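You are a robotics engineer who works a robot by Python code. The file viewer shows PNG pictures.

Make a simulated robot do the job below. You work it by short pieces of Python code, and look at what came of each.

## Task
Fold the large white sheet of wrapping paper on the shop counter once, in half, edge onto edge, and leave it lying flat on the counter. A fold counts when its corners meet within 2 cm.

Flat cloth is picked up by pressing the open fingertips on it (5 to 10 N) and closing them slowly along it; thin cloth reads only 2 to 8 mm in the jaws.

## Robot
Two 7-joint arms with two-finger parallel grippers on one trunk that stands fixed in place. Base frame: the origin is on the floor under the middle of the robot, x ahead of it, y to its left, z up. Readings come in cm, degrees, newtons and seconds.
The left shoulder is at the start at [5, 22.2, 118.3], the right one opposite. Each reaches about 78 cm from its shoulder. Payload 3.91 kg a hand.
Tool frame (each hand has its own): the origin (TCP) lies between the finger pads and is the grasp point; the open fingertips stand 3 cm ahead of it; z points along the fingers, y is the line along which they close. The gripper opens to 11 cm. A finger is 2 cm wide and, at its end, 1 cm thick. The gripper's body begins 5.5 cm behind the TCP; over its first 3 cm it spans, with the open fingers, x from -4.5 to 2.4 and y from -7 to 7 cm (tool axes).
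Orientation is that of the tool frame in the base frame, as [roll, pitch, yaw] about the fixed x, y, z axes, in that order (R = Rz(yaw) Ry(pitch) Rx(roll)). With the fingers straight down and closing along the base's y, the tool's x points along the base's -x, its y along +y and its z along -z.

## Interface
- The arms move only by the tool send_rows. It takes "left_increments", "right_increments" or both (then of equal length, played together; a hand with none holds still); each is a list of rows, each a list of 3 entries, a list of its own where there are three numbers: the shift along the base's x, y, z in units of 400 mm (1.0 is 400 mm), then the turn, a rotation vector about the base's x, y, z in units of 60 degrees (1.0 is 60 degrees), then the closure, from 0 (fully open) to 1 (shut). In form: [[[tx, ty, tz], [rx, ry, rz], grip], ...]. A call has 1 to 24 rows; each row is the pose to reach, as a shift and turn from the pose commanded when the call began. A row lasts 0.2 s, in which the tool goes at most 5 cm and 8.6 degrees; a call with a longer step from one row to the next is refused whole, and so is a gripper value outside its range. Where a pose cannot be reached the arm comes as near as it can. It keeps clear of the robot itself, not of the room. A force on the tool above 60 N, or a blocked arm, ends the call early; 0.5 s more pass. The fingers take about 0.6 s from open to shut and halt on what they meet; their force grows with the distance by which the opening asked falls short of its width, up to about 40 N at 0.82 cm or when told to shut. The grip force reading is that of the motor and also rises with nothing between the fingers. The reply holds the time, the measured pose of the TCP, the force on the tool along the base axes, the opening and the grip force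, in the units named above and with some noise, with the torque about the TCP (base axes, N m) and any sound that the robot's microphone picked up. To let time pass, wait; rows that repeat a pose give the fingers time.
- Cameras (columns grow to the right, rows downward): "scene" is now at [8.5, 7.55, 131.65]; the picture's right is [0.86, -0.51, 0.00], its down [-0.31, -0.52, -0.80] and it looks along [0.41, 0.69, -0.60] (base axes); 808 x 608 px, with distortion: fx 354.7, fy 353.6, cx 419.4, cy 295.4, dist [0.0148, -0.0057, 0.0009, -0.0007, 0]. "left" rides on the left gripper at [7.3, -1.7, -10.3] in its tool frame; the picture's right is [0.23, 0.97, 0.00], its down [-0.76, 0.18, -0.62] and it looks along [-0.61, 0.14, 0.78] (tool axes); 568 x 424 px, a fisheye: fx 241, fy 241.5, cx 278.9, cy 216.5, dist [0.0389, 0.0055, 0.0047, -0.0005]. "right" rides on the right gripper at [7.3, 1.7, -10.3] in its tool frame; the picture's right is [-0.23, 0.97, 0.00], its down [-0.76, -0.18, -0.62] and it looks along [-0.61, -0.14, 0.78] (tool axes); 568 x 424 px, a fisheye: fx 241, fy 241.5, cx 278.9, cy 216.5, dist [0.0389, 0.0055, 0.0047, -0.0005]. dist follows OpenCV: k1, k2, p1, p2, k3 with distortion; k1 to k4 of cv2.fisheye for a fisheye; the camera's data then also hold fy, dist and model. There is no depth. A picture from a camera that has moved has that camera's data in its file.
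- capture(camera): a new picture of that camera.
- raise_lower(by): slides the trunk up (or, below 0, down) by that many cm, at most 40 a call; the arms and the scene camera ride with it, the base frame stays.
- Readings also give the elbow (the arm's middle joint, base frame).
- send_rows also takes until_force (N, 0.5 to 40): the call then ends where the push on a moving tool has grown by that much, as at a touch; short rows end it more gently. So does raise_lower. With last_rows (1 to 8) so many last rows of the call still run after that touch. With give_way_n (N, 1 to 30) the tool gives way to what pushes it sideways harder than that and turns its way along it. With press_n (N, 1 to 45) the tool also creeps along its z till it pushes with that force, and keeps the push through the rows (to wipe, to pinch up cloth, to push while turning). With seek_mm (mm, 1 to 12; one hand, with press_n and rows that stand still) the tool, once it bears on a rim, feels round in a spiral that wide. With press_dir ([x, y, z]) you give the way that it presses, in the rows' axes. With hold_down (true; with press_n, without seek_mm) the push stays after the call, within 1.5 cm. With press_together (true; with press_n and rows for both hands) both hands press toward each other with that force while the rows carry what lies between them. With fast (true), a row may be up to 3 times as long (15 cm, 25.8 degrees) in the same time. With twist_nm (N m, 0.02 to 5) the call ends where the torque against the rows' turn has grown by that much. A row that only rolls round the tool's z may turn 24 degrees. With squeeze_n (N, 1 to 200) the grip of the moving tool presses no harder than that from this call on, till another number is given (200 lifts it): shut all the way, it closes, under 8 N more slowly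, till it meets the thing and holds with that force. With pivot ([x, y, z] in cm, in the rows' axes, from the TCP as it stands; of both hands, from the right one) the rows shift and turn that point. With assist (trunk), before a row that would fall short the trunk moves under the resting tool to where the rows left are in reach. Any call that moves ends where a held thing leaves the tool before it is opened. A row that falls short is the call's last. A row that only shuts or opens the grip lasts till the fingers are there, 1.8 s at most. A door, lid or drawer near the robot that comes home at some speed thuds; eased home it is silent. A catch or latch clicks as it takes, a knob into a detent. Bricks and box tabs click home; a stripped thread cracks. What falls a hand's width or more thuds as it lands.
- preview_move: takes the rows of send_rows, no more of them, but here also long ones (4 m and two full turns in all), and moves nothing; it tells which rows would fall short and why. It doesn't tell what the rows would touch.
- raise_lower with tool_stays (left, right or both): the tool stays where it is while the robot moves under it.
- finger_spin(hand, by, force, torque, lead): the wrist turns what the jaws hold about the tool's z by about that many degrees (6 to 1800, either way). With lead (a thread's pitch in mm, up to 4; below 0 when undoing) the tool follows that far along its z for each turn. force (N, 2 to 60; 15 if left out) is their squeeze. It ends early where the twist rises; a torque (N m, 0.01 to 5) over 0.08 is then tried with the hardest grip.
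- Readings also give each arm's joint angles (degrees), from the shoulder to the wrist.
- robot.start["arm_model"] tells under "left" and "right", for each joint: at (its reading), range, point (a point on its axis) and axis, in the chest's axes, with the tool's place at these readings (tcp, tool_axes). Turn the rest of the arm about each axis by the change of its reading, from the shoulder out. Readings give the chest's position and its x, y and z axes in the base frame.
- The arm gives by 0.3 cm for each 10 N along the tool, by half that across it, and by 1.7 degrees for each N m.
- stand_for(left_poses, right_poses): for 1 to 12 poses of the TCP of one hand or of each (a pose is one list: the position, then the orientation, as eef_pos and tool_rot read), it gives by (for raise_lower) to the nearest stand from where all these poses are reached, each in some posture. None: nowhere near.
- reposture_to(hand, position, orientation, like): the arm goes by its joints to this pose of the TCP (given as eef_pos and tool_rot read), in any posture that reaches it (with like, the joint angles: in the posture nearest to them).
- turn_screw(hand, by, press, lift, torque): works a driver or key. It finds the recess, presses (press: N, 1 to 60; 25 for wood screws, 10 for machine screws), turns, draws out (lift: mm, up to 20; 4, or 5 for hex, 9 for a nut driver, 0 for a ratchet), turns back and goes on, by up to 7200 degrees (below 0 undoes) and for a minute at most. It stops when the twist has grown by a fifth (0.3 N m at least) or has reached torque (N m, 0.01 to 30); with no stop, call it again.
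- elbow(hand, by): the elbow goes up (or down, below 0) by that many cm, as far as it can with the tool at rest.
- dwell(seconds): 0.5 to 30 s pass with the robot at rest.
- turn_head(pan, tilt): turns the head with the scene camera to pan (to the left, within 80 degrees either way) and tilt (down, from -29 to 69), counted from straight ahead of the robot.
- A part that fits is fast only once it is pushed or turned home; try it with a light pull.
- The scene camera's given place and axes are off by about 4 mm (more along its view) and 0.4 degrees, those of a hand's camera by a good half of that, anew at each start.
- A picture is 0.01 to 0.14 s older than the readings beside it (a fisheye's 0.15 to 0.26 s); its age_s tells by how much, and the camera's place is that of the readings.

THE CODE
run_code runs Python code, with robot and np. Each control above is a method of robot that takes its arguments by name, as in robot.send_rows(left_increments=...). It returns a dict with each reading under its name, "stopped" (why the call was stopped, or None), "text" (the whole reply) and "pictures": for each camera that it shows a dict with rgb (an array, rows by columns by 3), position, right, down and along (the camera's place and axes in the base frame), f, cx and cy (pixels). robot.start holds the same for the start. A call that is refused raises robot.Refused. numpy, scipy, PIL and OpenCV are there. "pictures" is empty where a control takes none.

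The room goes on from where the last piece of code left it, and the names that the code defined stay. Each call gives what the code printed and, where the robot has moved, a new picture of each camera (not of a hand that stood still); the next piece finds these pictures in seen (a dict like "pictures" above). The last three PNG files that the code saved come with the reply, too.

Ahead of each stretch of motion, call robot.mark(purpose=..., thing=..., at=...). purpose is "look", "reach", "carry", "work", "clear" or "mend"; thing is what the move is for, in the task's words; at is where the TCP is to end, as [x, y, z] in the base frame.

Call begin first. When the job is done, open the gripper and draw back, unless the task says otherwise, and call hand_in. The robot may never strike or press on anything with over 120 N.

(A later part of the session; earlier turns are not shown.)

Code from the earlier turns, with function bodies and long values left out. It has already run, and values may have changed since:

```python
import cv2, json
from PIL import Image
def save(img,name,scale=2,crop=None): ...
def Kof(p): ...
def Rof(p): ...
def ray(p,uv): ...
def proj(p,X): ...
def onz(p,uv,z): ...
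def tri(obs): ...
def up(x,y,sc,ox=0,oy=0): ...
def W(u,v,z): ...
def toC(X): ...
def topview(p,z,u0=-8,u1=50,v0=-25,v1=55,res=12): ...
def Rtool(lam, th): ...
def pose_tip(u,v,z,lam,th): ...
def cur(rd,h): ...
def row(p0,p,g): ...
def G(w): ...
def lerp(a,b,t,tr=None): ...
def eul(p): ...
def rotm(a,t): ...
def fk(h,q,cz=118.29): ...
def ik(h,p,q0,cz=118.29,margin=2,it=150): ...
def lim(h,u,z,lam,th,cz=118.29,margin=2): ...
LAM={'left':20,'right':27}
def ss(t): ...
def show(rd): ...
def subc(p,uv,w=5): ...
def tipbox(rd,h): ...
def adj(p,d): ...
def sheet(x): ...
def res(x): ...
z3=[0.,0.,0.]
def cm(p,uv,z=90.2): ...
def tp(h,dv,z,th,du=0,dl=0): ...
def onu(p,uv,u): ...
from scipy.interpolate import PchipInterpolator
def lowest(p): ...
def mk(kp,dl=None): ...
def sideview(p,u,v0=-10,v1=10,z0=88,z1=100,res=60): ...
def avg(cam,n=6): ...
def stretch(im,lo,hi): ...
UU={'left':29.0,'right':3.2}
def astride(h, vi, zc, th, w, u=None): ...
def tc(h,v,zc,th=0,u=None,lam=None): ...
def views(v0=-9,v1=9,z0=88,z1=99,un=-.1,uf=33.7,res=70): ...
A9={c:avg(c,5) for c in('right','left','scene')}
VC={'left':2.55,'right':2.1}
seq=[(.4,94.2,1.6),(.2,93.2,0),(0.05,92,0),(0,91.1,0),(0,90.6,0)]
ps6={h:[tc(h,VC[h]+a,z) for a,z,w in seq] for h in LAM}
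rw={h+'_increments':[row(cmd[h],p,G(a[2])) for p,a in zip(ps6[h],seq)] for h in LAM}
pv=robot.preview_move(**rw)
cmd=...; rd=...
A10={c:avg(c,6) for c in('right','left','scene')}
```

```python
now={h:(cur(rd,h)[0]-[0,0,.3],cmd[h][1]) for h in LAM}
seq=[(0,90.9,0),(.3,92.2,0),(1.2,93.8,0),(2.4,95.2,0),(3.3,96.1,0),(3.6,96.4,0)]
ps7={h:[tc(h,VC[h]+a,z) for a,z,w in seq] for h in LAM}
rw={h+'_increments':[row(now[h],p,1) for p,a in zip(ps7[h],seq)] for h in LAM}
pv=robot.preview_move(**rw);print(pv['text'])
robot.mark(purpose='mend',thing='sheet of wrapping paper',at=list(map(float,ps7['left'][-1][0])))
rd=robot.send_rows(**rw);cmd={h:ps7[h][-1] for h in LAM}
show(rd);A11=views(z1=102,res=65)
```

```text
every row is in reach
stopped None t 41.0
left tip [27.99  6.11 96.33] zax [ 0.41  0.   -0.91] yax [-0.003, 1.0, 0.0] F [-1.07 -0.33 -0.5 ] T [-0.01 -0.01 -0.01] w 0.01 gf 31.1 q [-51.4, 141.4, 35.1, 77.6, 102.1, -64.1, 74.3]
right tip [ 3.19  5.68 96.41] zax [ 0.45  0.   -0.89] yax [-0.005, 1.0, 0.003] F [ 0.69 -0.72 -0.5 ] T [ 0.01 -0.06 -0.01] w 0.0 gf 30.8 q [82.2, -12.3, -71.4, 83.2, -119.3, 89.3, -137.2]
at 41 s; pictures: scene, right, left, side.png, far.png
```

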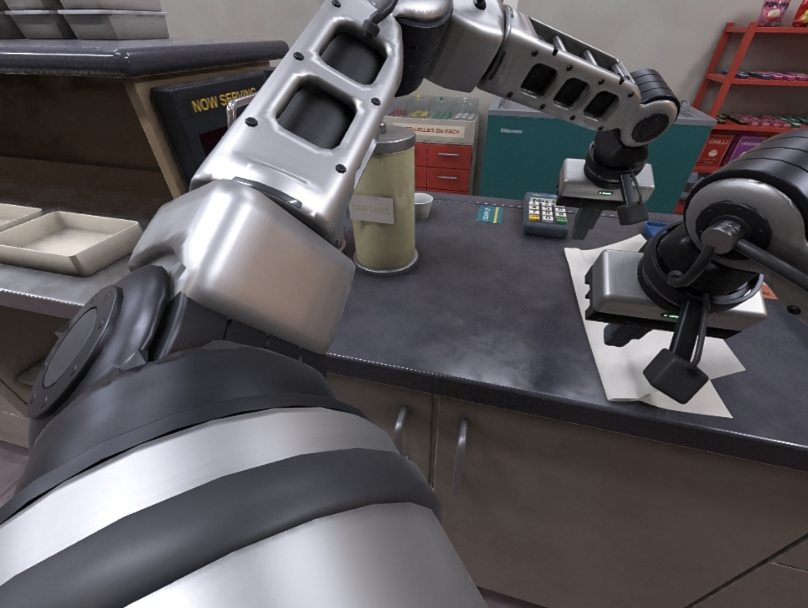

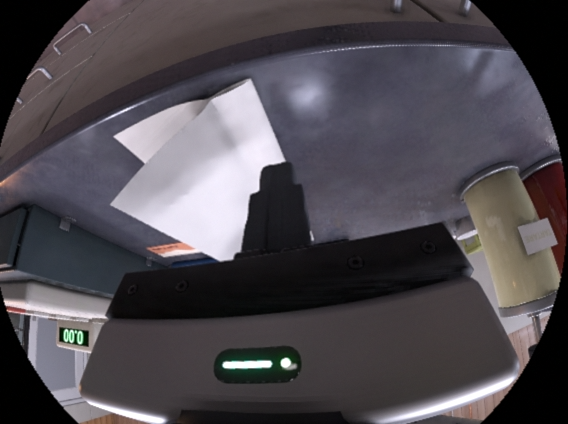

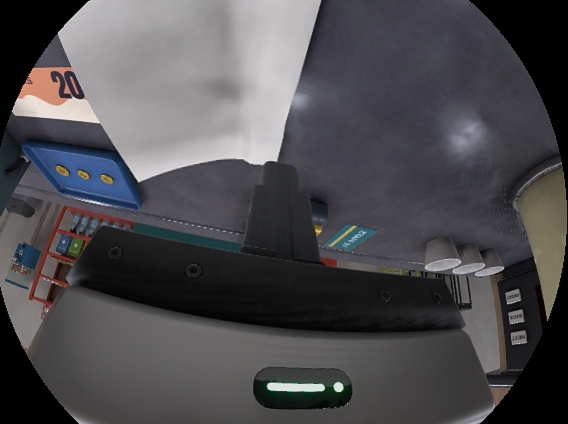

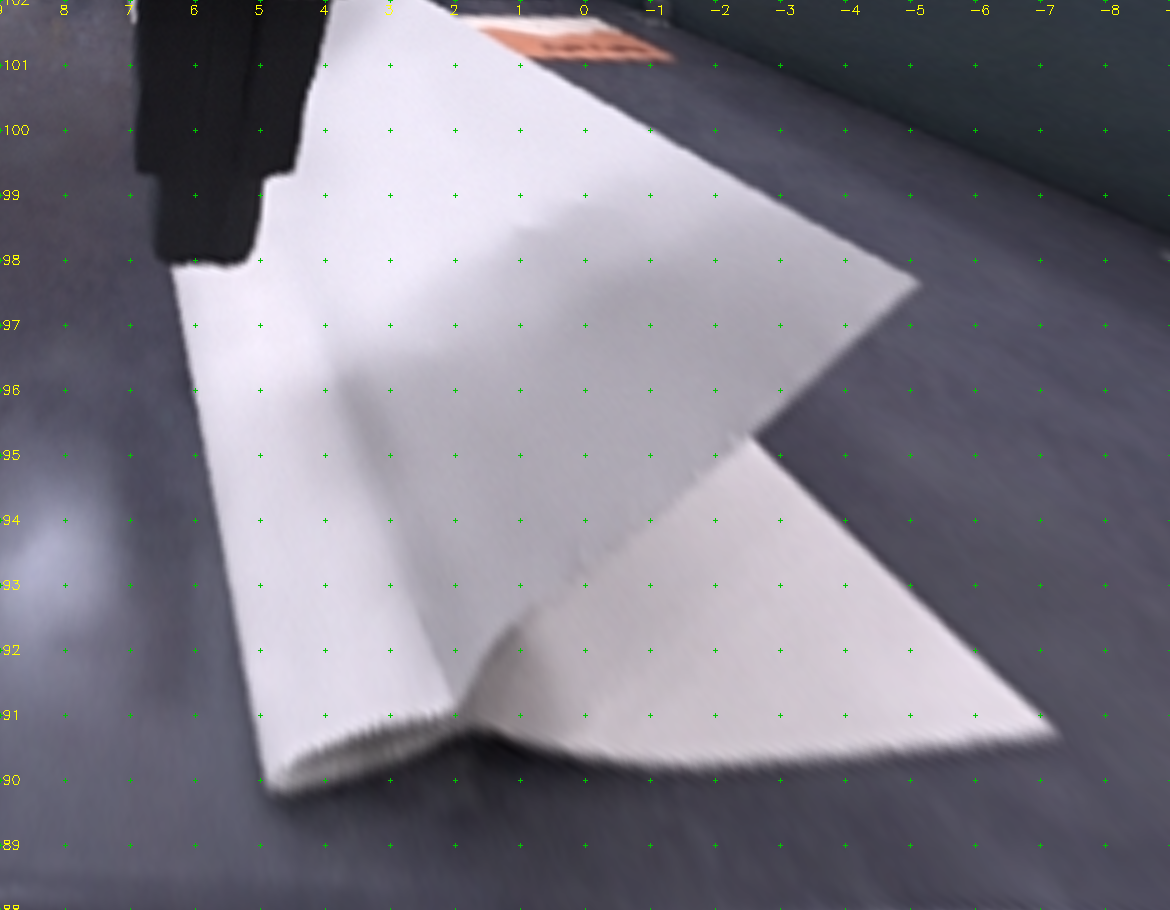

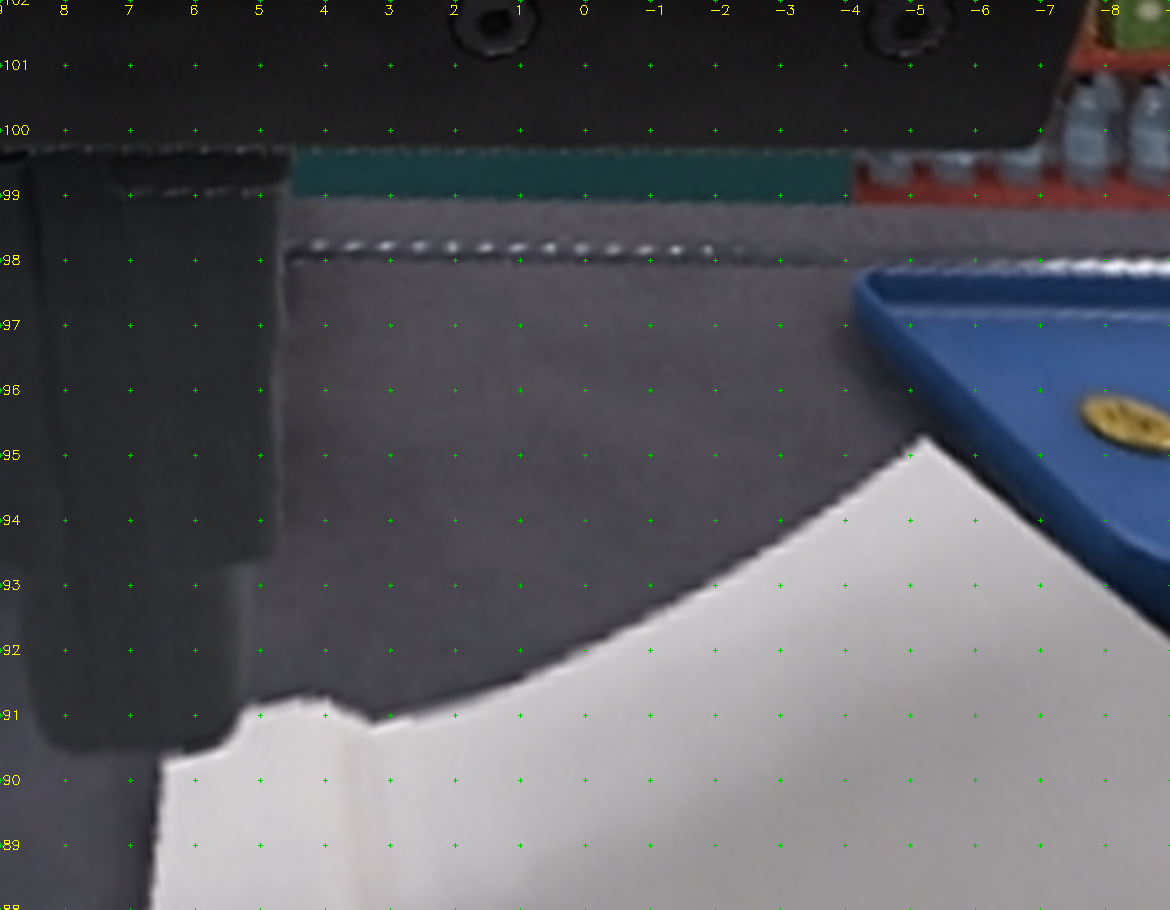

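```python
A11={c:avg(c,4) for c in('right','left','scene')}
ims=[topview(A11[c],90.15,-4,38,-12,12,24) for c in('right','left','scene')]
Image.fromarray(np.hstack(ims)).save('top.png')
def edge_v(p,u,z=90.15,v0=12,v1=-2):
    vs=np.arange(v0,v1,-.02);uv=proj(p,np.array([W(u,v,z) for v in vs])).astype(np.float32)
    g=cv2.remap(cv2.cvtColor(p['rgb'],cv2.COLOR_RGB2GRAY).astype(np.float32),uv[:,:1],uv[:,1:],cv2.INTER_LINEAR)[:,0]
    d=g[15:]-g[:-15];i=np.argmax(d);return round(float(vs[i+7]),2),int(d[i])
for c,us in (('right',(0.5,2,4,6,8,10)),('left',(20,22,24,26,28,30,32)),('scene',(1,5,10,15,20,25,30,32))):
    print(c,[(u,)+edge_v(A11[c],u) for u in us])
save(stretch(A11['left']['rgb'],70,210),'l.png',4,(40,0,350,220))
```

```text
right [(0.5, 4.98, 121), (2, 5.04, 115), (4, 5.16, 118), (6, 5.28, 148), (8, 5.4, 138), (10, 3.22, 82)]
left [(20, 5.88, 161), (22, 6.0, 158), (24, 6.06, 149), (26, 6.12, 77), (28, 6.18, 129), (30, 6.26, 152), (32, 6.46, 158)]
scene [(1, 4.84, 98), (5, 5.08, 115), (10, 0.42, 148), (15, 5.56, 118), (20, 5.78, 131), (25, 5.82, 138), (30, 5.96, 133), (32, 6.08, 142)]
at 41 s; pictures: top.png, l.png
```

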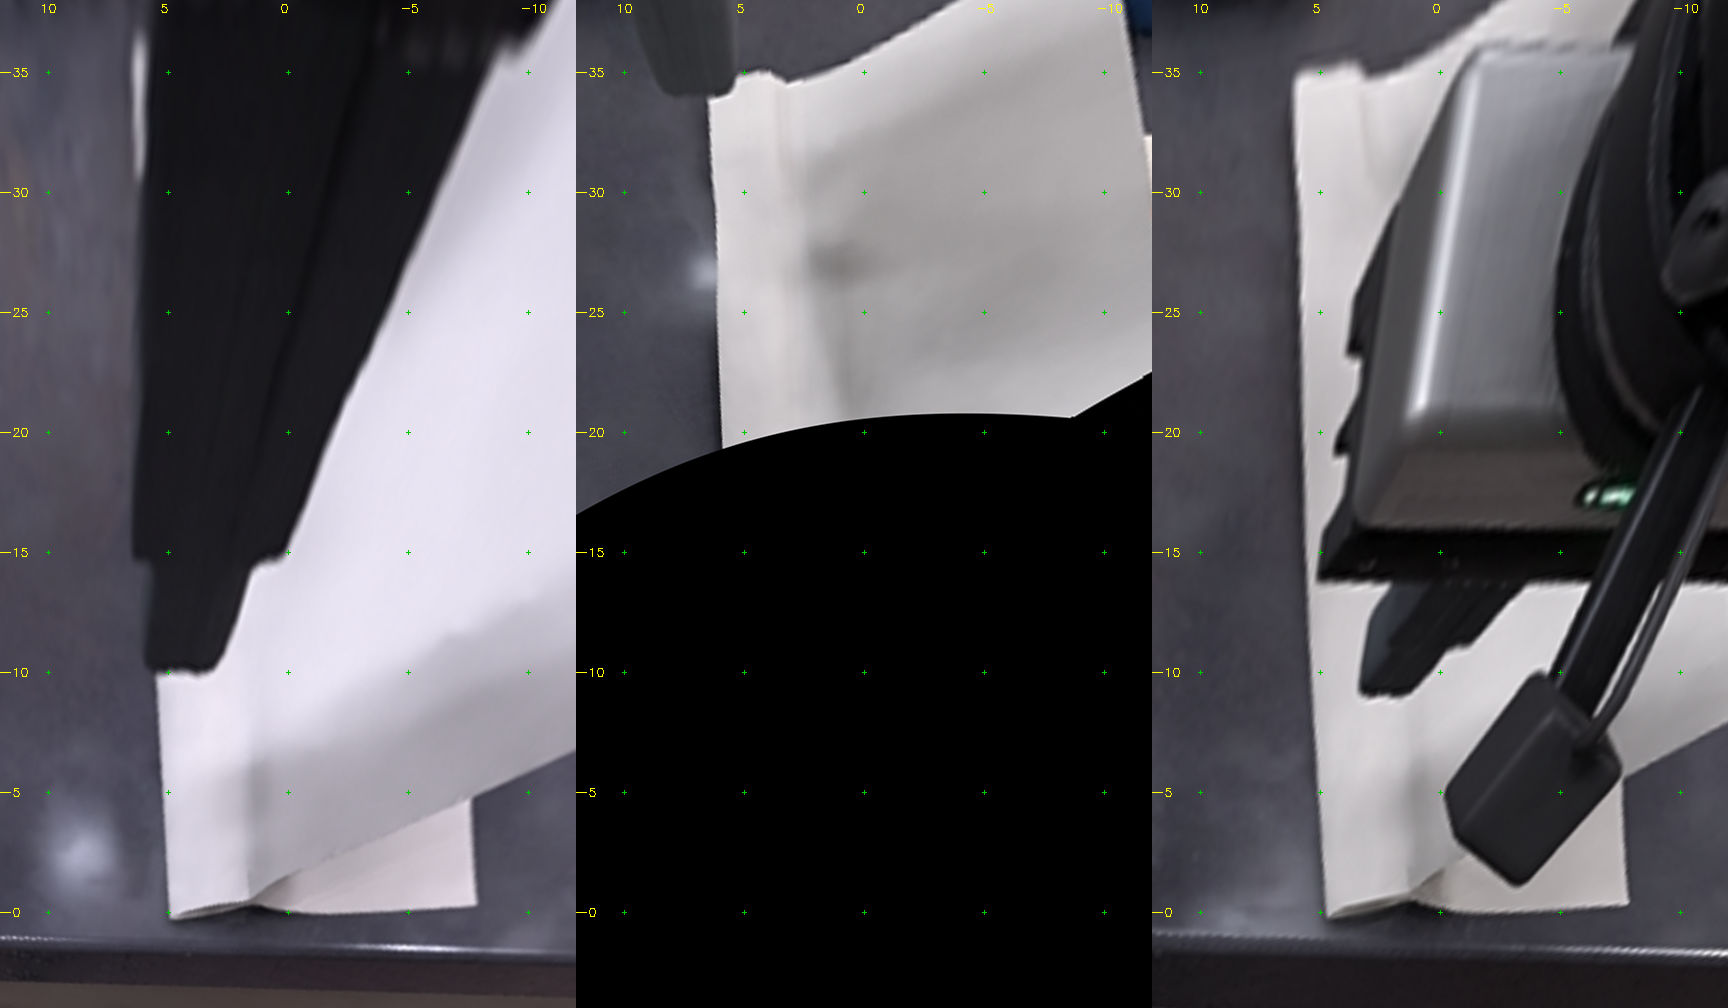

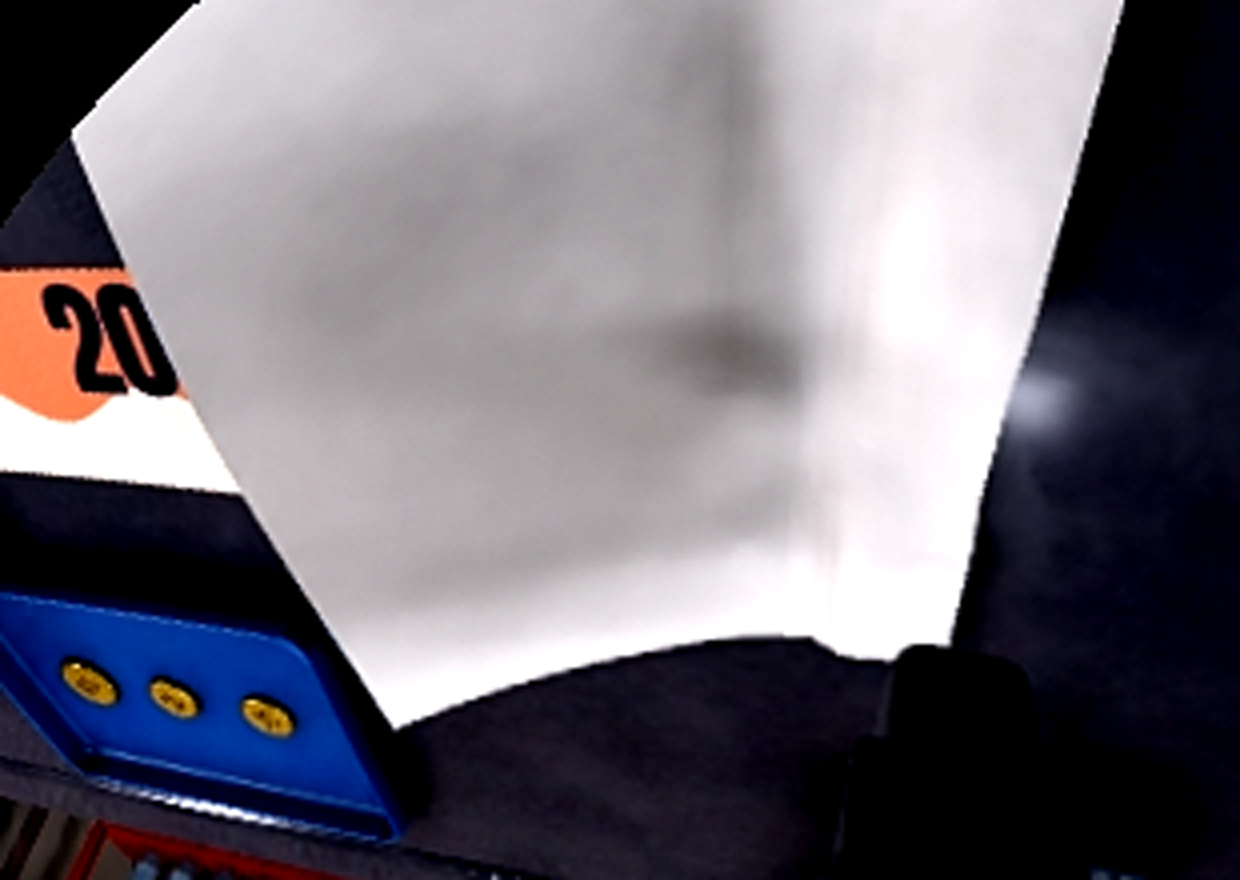

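```python
def nv(u): return 1.85+.041*u
def pc(h,uc,zc,lam,dv=0,th=0):
    # uc: place of the fingertips' rear (touching) edge
    return pose_tip(uc+.96*np.cos(np.radians(lam)),nv(uc)+dv,zc+.96*np.sin(np.radians(lam)),lam,th)
for uc,lam in ((12.5,33),(12,30),(13.5,36)):
    print('R',uc,lam,robot.preview_move(right_increments=[row(cmd['right'],pc('right',uc,93,lam),1),row(cmd['right'],pc('right',uc,90,lam),1),row(cmd['right'],pc('right',6,90,lam),1),row(cmd['right'],pc('right',0.2,90,lam),1)],left_increments=[row(cmd['left'],pc('left',27,90,24),1)]*4)['text'])
for lam0,lam1,ue in ((10,28,31),(15,32,33),(15,36,33)):
    Lr=[row(cmd['left'],pc('left',u,90,lam0+(lam1-lam0)*(u-12.5)/(ue-12.5)),1) for u in np.linspace(12.5,ue,8)]
    print('L',lam0,lam1,ue,robot.preview_move(left_increments=Lr,right_increments=[row(cmd['right'],pc('right',0.2,90,32),1)]*8)['text'])
```

```text
R 12.5 33 every row is in reach
R 12 30 every row is in reach
R 13.5 36 every row is in reach
L 10 28 31 every row is in reach
L 15 32 33 left hand would fall short: row 8 (row 8: joint 1, 2 at its end (1 is at the shoulder); short by 0.4 cm and 0.0 degrees; another posture of the arm reaches the last pose; with assist the robot looks for a place from which the rows are in reach)
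L 15 36 33 every row is in reach
at 41 s; pictures: scene
```

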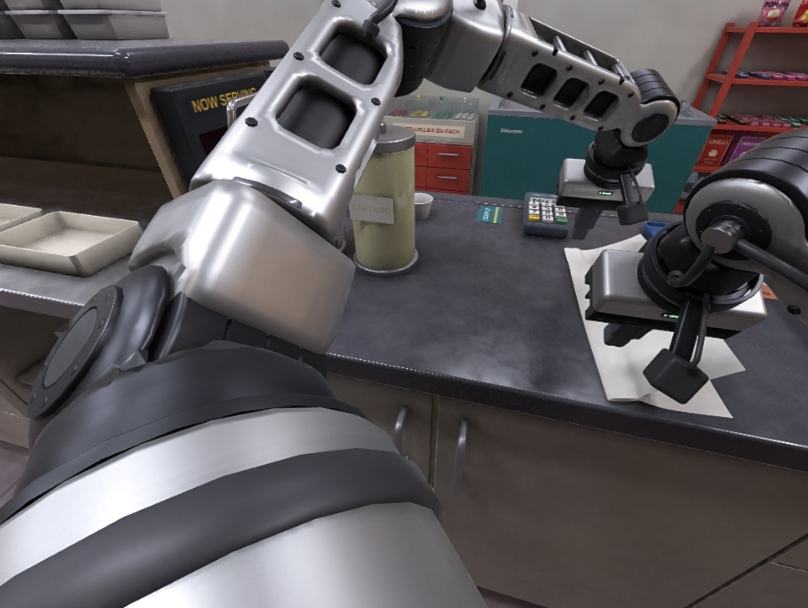

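```python
def go(targets,N,grip=None,zshape=1.6,start=None,**kw):
    global rd,cmd
    rw={}
    for h,tg in targets.items():
        a=(start or cmd)[h];rows=[]
        for i in range(1,N+1):
            t=i/N;p=lerp(a,tg,ss(min(1,t*1.2)));p[0][2]=a[0][2]+(tg[0][2]-a[0][2])*ss(t**zshape)
            rows.append(row(a,p,1 if grip is None else grip[h]))
        rw[h+'_increments']=rows
    pv=robot.preview_move(**rw)
    assert pv['text'].startswith('every'),pv['text']
    rd=robot.send_rows(**rw,**kw);cmd.update(targets)
tg={'left':pc('left',29.5,90.55,27),'right':pc('right',12.5,90.6,33)}
robot.mark(purpose='mend',thing='sheet of wrapping paper',at=list(map(float,tg['right'][0])))
go(tg,9,zshape=1.4);show(rd)
rd=robot.send_rows(left_increments=[[z3,z3,1]]*4,press_n=18,press_dir=[0,0,-1],hold_down=True);show(rd)
A12=views(z1=100)
```

```text
stopped None t 43.2
left tip [30.3   3.13 90.61] zax [ 0.45  0.   -0.89] yax [-0.002, 1.0, 0.002] F [ 0.54 -0.86  1.2 ] T [ 0.04 -0.02  0.02] w 0.01 gf 31.2 q [-62.8, 147.3, 35.2, 68.6, 99.8, -56.8, 76.8]
right tip [13.39  2.3  90.65] zax [ 0.54  0.01 -0.84] yax [-0.005, 1.0, 0.003] F [ 0.07 -0.07  0.6 ] T [ 0.03 -0.01  0.  ] w 0.0 gf 30.7 q [78.4, -21.5, -74.9, 53.4, -124.6, 68.8, -153.2]
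stopped None t 44.4
left tip [30.27  3.04 90.59] zax [ 0.46  0.   -0.89] yax [-0.004, 1.0, -0.002] F [-0.92  2.99 17.5 ] T [ 0.13 -0.05  0.01] w 0.01 gf 30.8 q [-63.1, 147.4, 35.1, 68.7, 99.1, -56.2, 77.6]
right tip [13.19  2.36 90.72] zax [ 0.55  0.   -0.84] yax [-0.004, 1.0, 0.001] F [-0.3  -0.56  0.2 ] T [-0.01 -0.04 -0.02] w 0.0 gf 31.2 q [78.4, -21.5, -74.9, 53.4, -124.6, 68.8, -153.2]
at 44 s; pictures: scene, right, left, side.png, far.png
```

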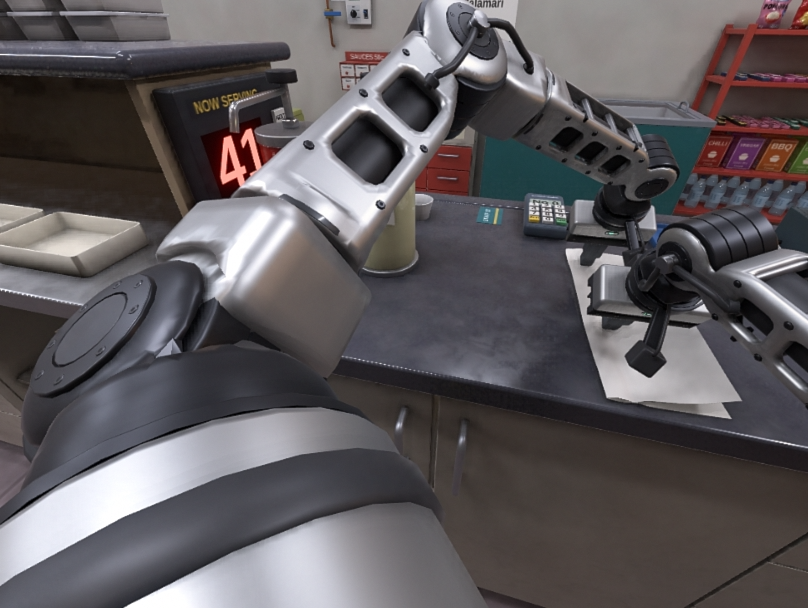

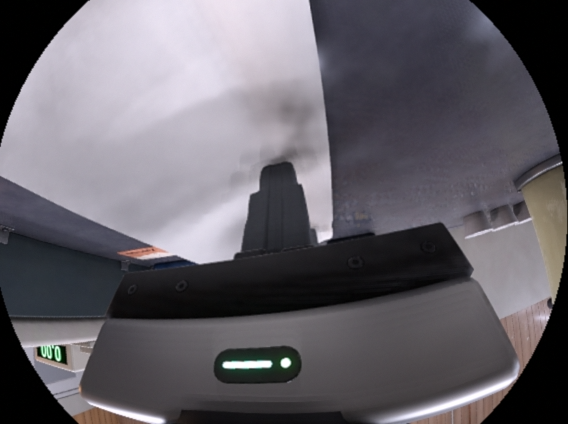

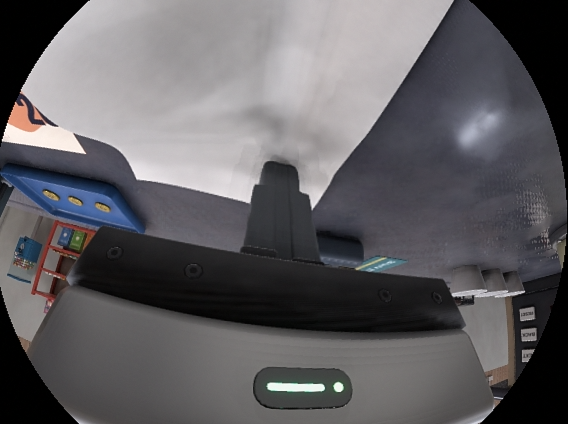

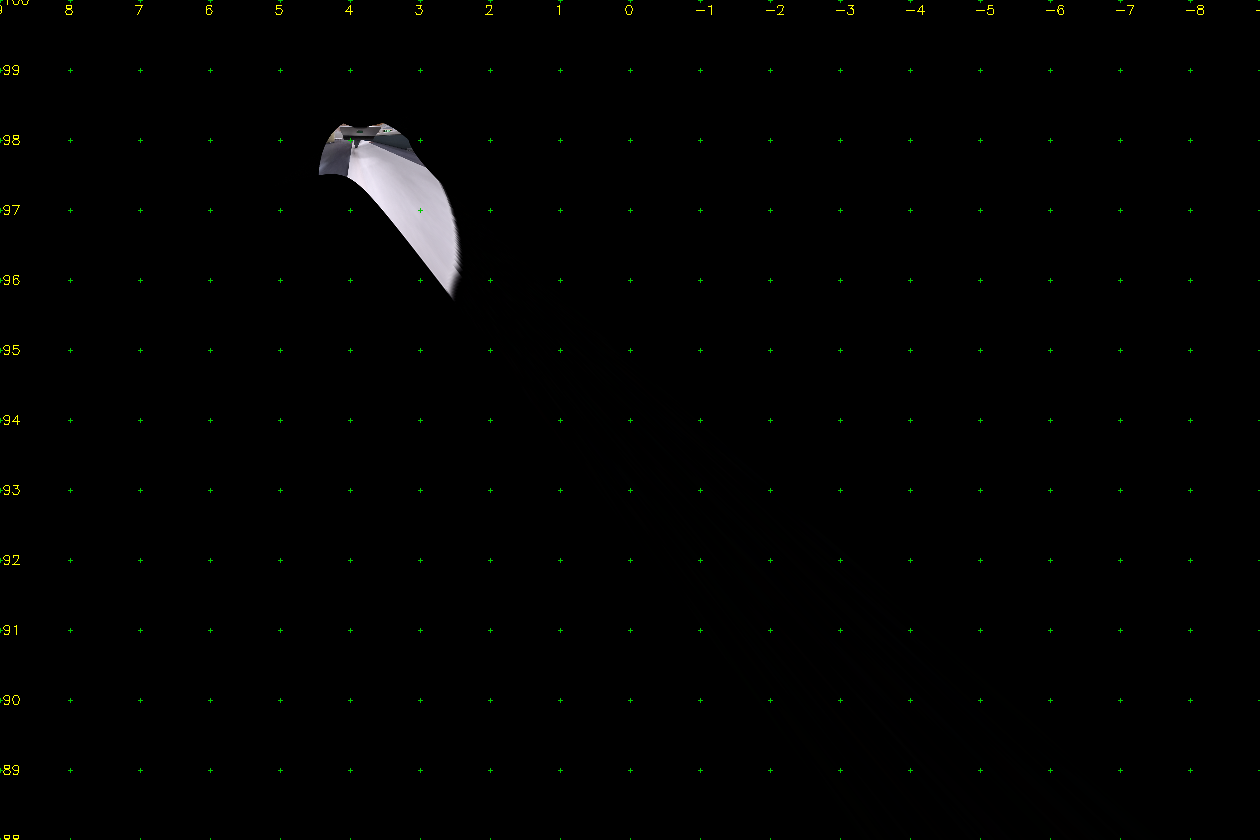

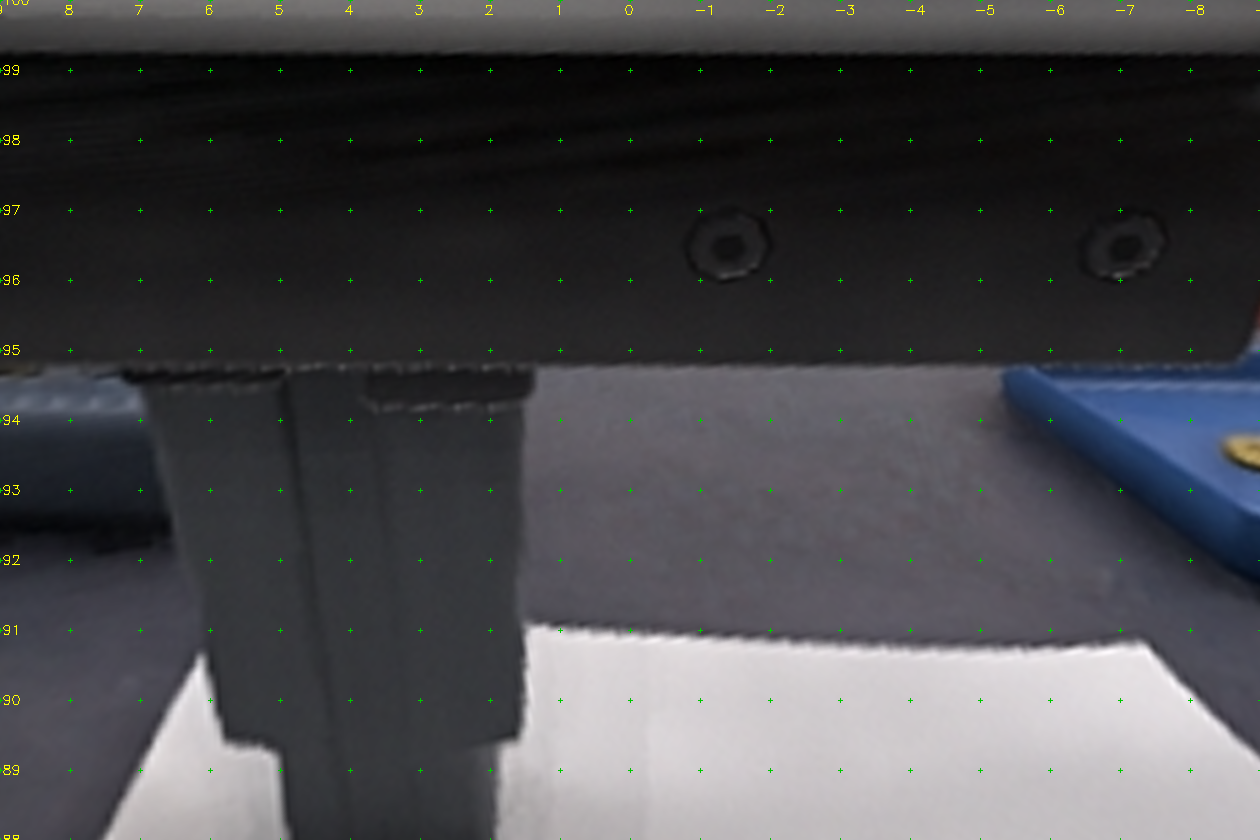

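```python
print([(u,)+edge_v(A12['right'],u) for u in (8,10,12,14)],[(u,)+edge_v(A12['left'],u,v1=4) for u in (24,26,28,30)])
def stroke(h,u0,u1,n,lam0,lam1,F,pre=2,dv=0,**kw):
    global rd
    a=pc(h,u0,90.2,lam0,dv);rows=[[z3,z3,1]]*pre
    for i in range(1,n+1):
        t=i/n;rows=rows+[row(a,pc(h,u0+(u1-u0)*t,90.2,lam0+(lam1-lam0)*t,dv),1)]
    rd=robot.send_rows(**{h+'_increments':rows},press_n=F,press_dir=[0,0,-1],**kw)
    show(rd);print(rd.get(h+'_mean force'))
robot.mark(purpose='work',thing='fold of the wrapping paper',at=list(map(float,pc('right',0.3,90.2,30)[0])))
stroke('right',12.4,7.4,6,33,32,8,pre=3)
```

```text
[(8, 5.44, 95), (10, 5.64, 118), (12, 5.72, 109), (14, 5.76, 150)] [(24, 6.14, 134), (26, 6.3, 132), (28, 6.12, 131), (30, 6.24, 138)]
stopped None t 47.0
left tip [30.25  3.04 90.59] zax [ 0.46  0.   -0.89] yax [-0.004, 1.0, -0.002] F [-0.34  3.54 17.4 ] T [ 0.13 -0.07  0.  ] w 0.01 gf 31.4 q [-63.0, 147.5, 35.0, 68.7, 99.0, -56.2, 77.7]
right tip [ 8.42  2.26 90.66] zax [ 0.55  0.   -0.84] yax [-0.002, 1.0, 0.001] F [4.69 0.73 7.6 ] T [ 0.02 -0.25 -0.04] w 0.0 gf 31.2 q [76.5, -11.6, -77.0, 73.5, -126.5, 73.8, -143.8]
None
at 47 s; pictures: scene, right
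```

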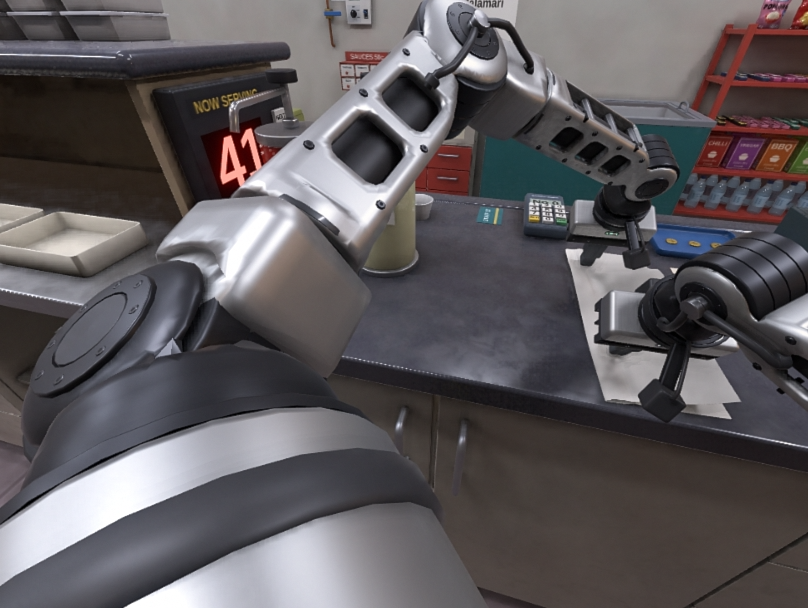

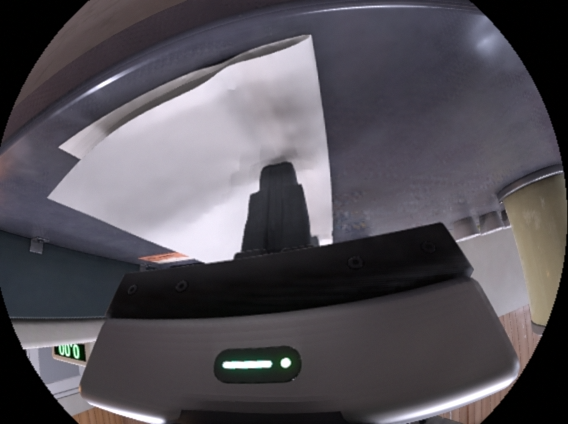

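```python
stroke('right',7.5,0.2,8,32,30,8,pre=0)
rd=robot.send_rows(right_increments=[[z3,z3,1]]*4,press_n=18,press_dir=[0,0,-1],hold_down=True);show(rd)
A13=views(z1=96)
```

```text
stopped None t 49.1
left tip [30.23  3.03 90.59] zax [ 0.46 -0.   -0.89] yax [-0.003, 1.0, -0.003] F [-2.17  3.87 18.7 ] T [ 0.13 -0.05  0.  ] w 0.01 gf 31.2 q [-63.0, 147.5, 35.1, 68.7, 99.1, -56.2, 77.7]
right tip [ 1.13  2.03 90.68] zax [ 0.52  0.   -0.85] yax [-0.0, 1.0, 0.001] F [6.81 0.82 8.6 ] T [ 0.01 -0.25 -0.03] w 0.0 gf 31.0 q [75.3, -0.9, -77.9, 94.6, -126.3, 80.7, -134.8]
None
stopped None t 50.2
left tip [30.23  3.02 90.59] zax [ 0.46 -0.   -0.89] yax [-0.005, 1.0, -0.003] F [-0.    2.76 17.4 ] T [ 0.03 -0.08  0.04] w 0.01 gf 30.6 q [-63.7, 146.7, 36.8, 68.7, 97.6, -57.1, 77.8]
right tip [ 1.13  2.04 90.67] zax [ 0.53 -0.   -0.85] yax [0.0, 1.0, -0.0] F [ 6.24 -2.35 18.2 ] T [-0.05 -0.32 -0.02] w 0.0 gf 31.3 q [75.3, -0.9, -78.0, 94.8, -126.6, 80.5, -134.5]
at 50 s; pictures: scene, right, side.png, far.png
```

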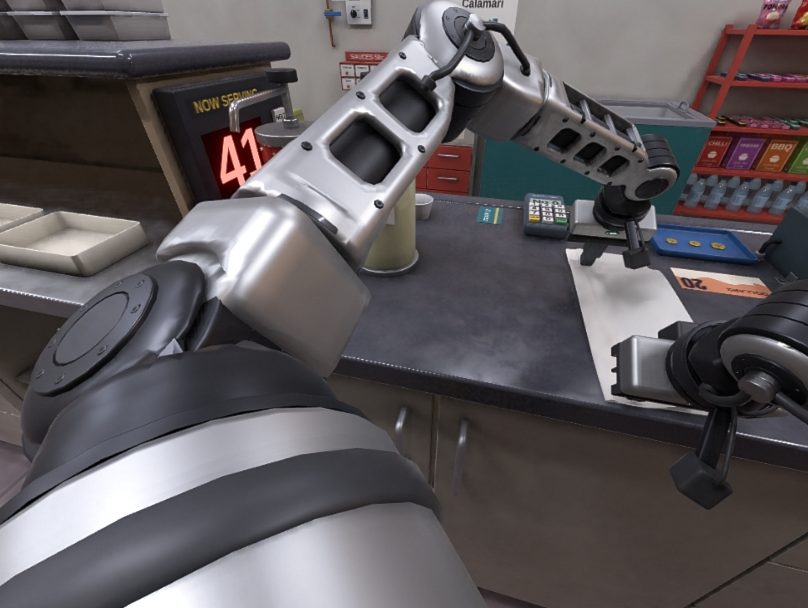

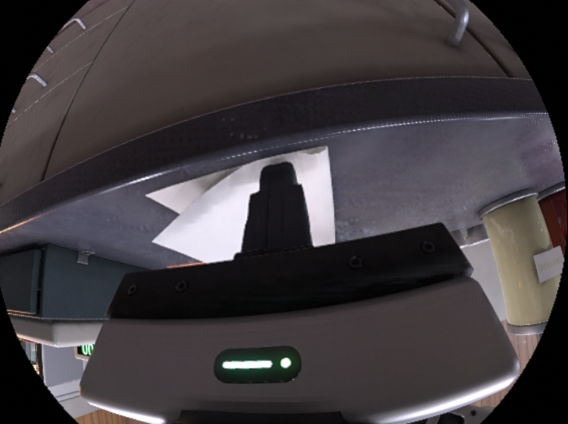

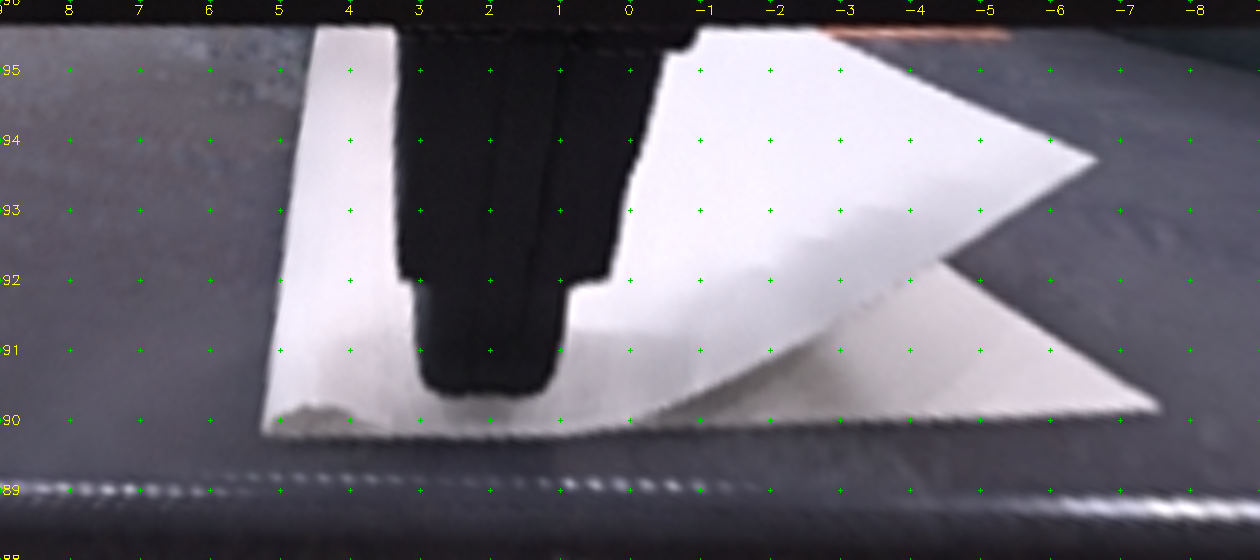

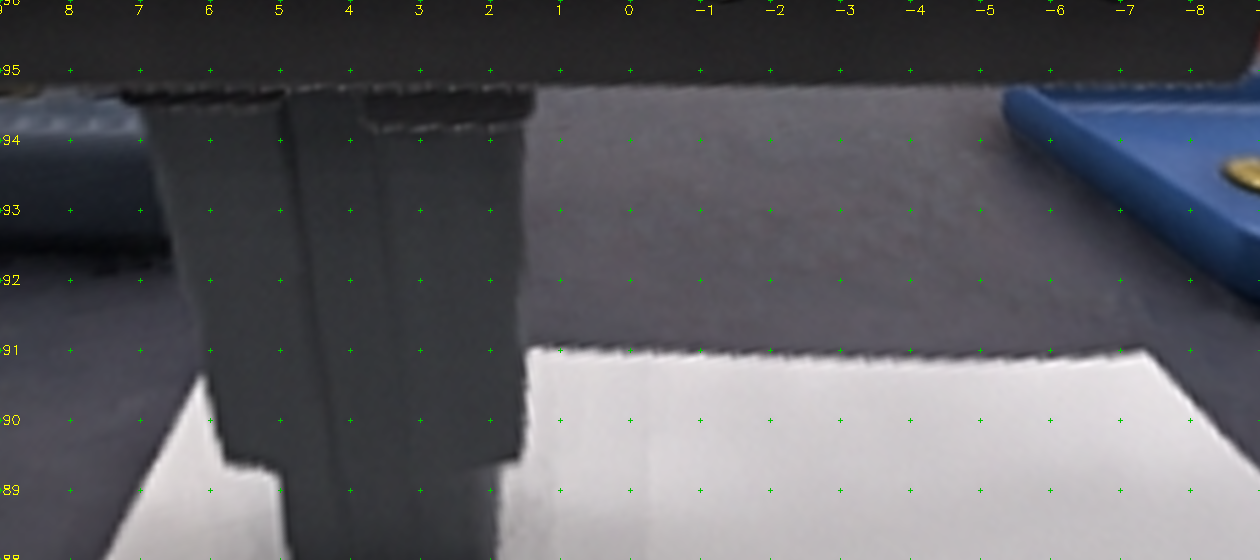

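```python
a=(cur(rd,'left')[0]-[0,0,.5],pc('left',29.4,90.2,27)[1])
kp=np.array([[0,29.4,89.7,27],[2,29.2,91.8,27],[4,26,94,24],[7,17,94.8,16],[9,13.2,94.2,13],[10,12.6,93.6,12]])
ip=PchipInterpolator(kp[:,0],kp[:,1:])
psl=[pc('left',*ip(i),dv=(1.0*np.sin(np.pi*i/10))-.6*i/10) for i in range(1,11)]
rows=[row(a,p,1) for p in psl]
pv=robot.preview_move(left_increments=rows);print(pv['text'])
if pv['text'].startswith('every'):
    robot.mark(purpose='reach',thing='fold of the wrapping paper',at=list(map(float,psl[-1][0])))
    rd=robot.send_rows(left_increments=rows);cmd['left']=psl[-1];show(rd)
    A14={c:avg(c,3) for c in('right','left','scene')}
    Image.fromarray(sideview(A14['right'],-.1,-9,9,88,97,70)).save('side.png')
    save(stretch(A14['left']['rgb'],60,220),'l.png',3,(20,0,450,280))
    save(stretch(A14['scene']['rgb'],40,220),'s.png',5,(540,200,770,430))
```

```text
every row is in reach
stopped None t 53.3
left tip [13.6   1.8  92.95] zax [ 0.21 -0.   -0.98] yax [0.003, 1.0, -0.002] F [-0.29 -0.13  0.2 ] T [-0.04  0.02 -0.01] w 0.01 gf 31.0 q [-54.0, 144.0, 44.9, 93.1, 106.4, -69.1, 91.1]
right tip [ 1.14  2.03 90.67] zax [ 0.52  0.   -0.85] yax [0.0, 1.0, 0.003] F [ 2.69  0.22 16.8 ] T [ 0.01 -0.21 -0.01] w 0.0 gf 31.5 q [75.4, -0.8, -77.8, 94.9, -126.2, 80.8, -134.7]
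at 53 s; pictures: scene, left, side.png, l.png, s.png
```

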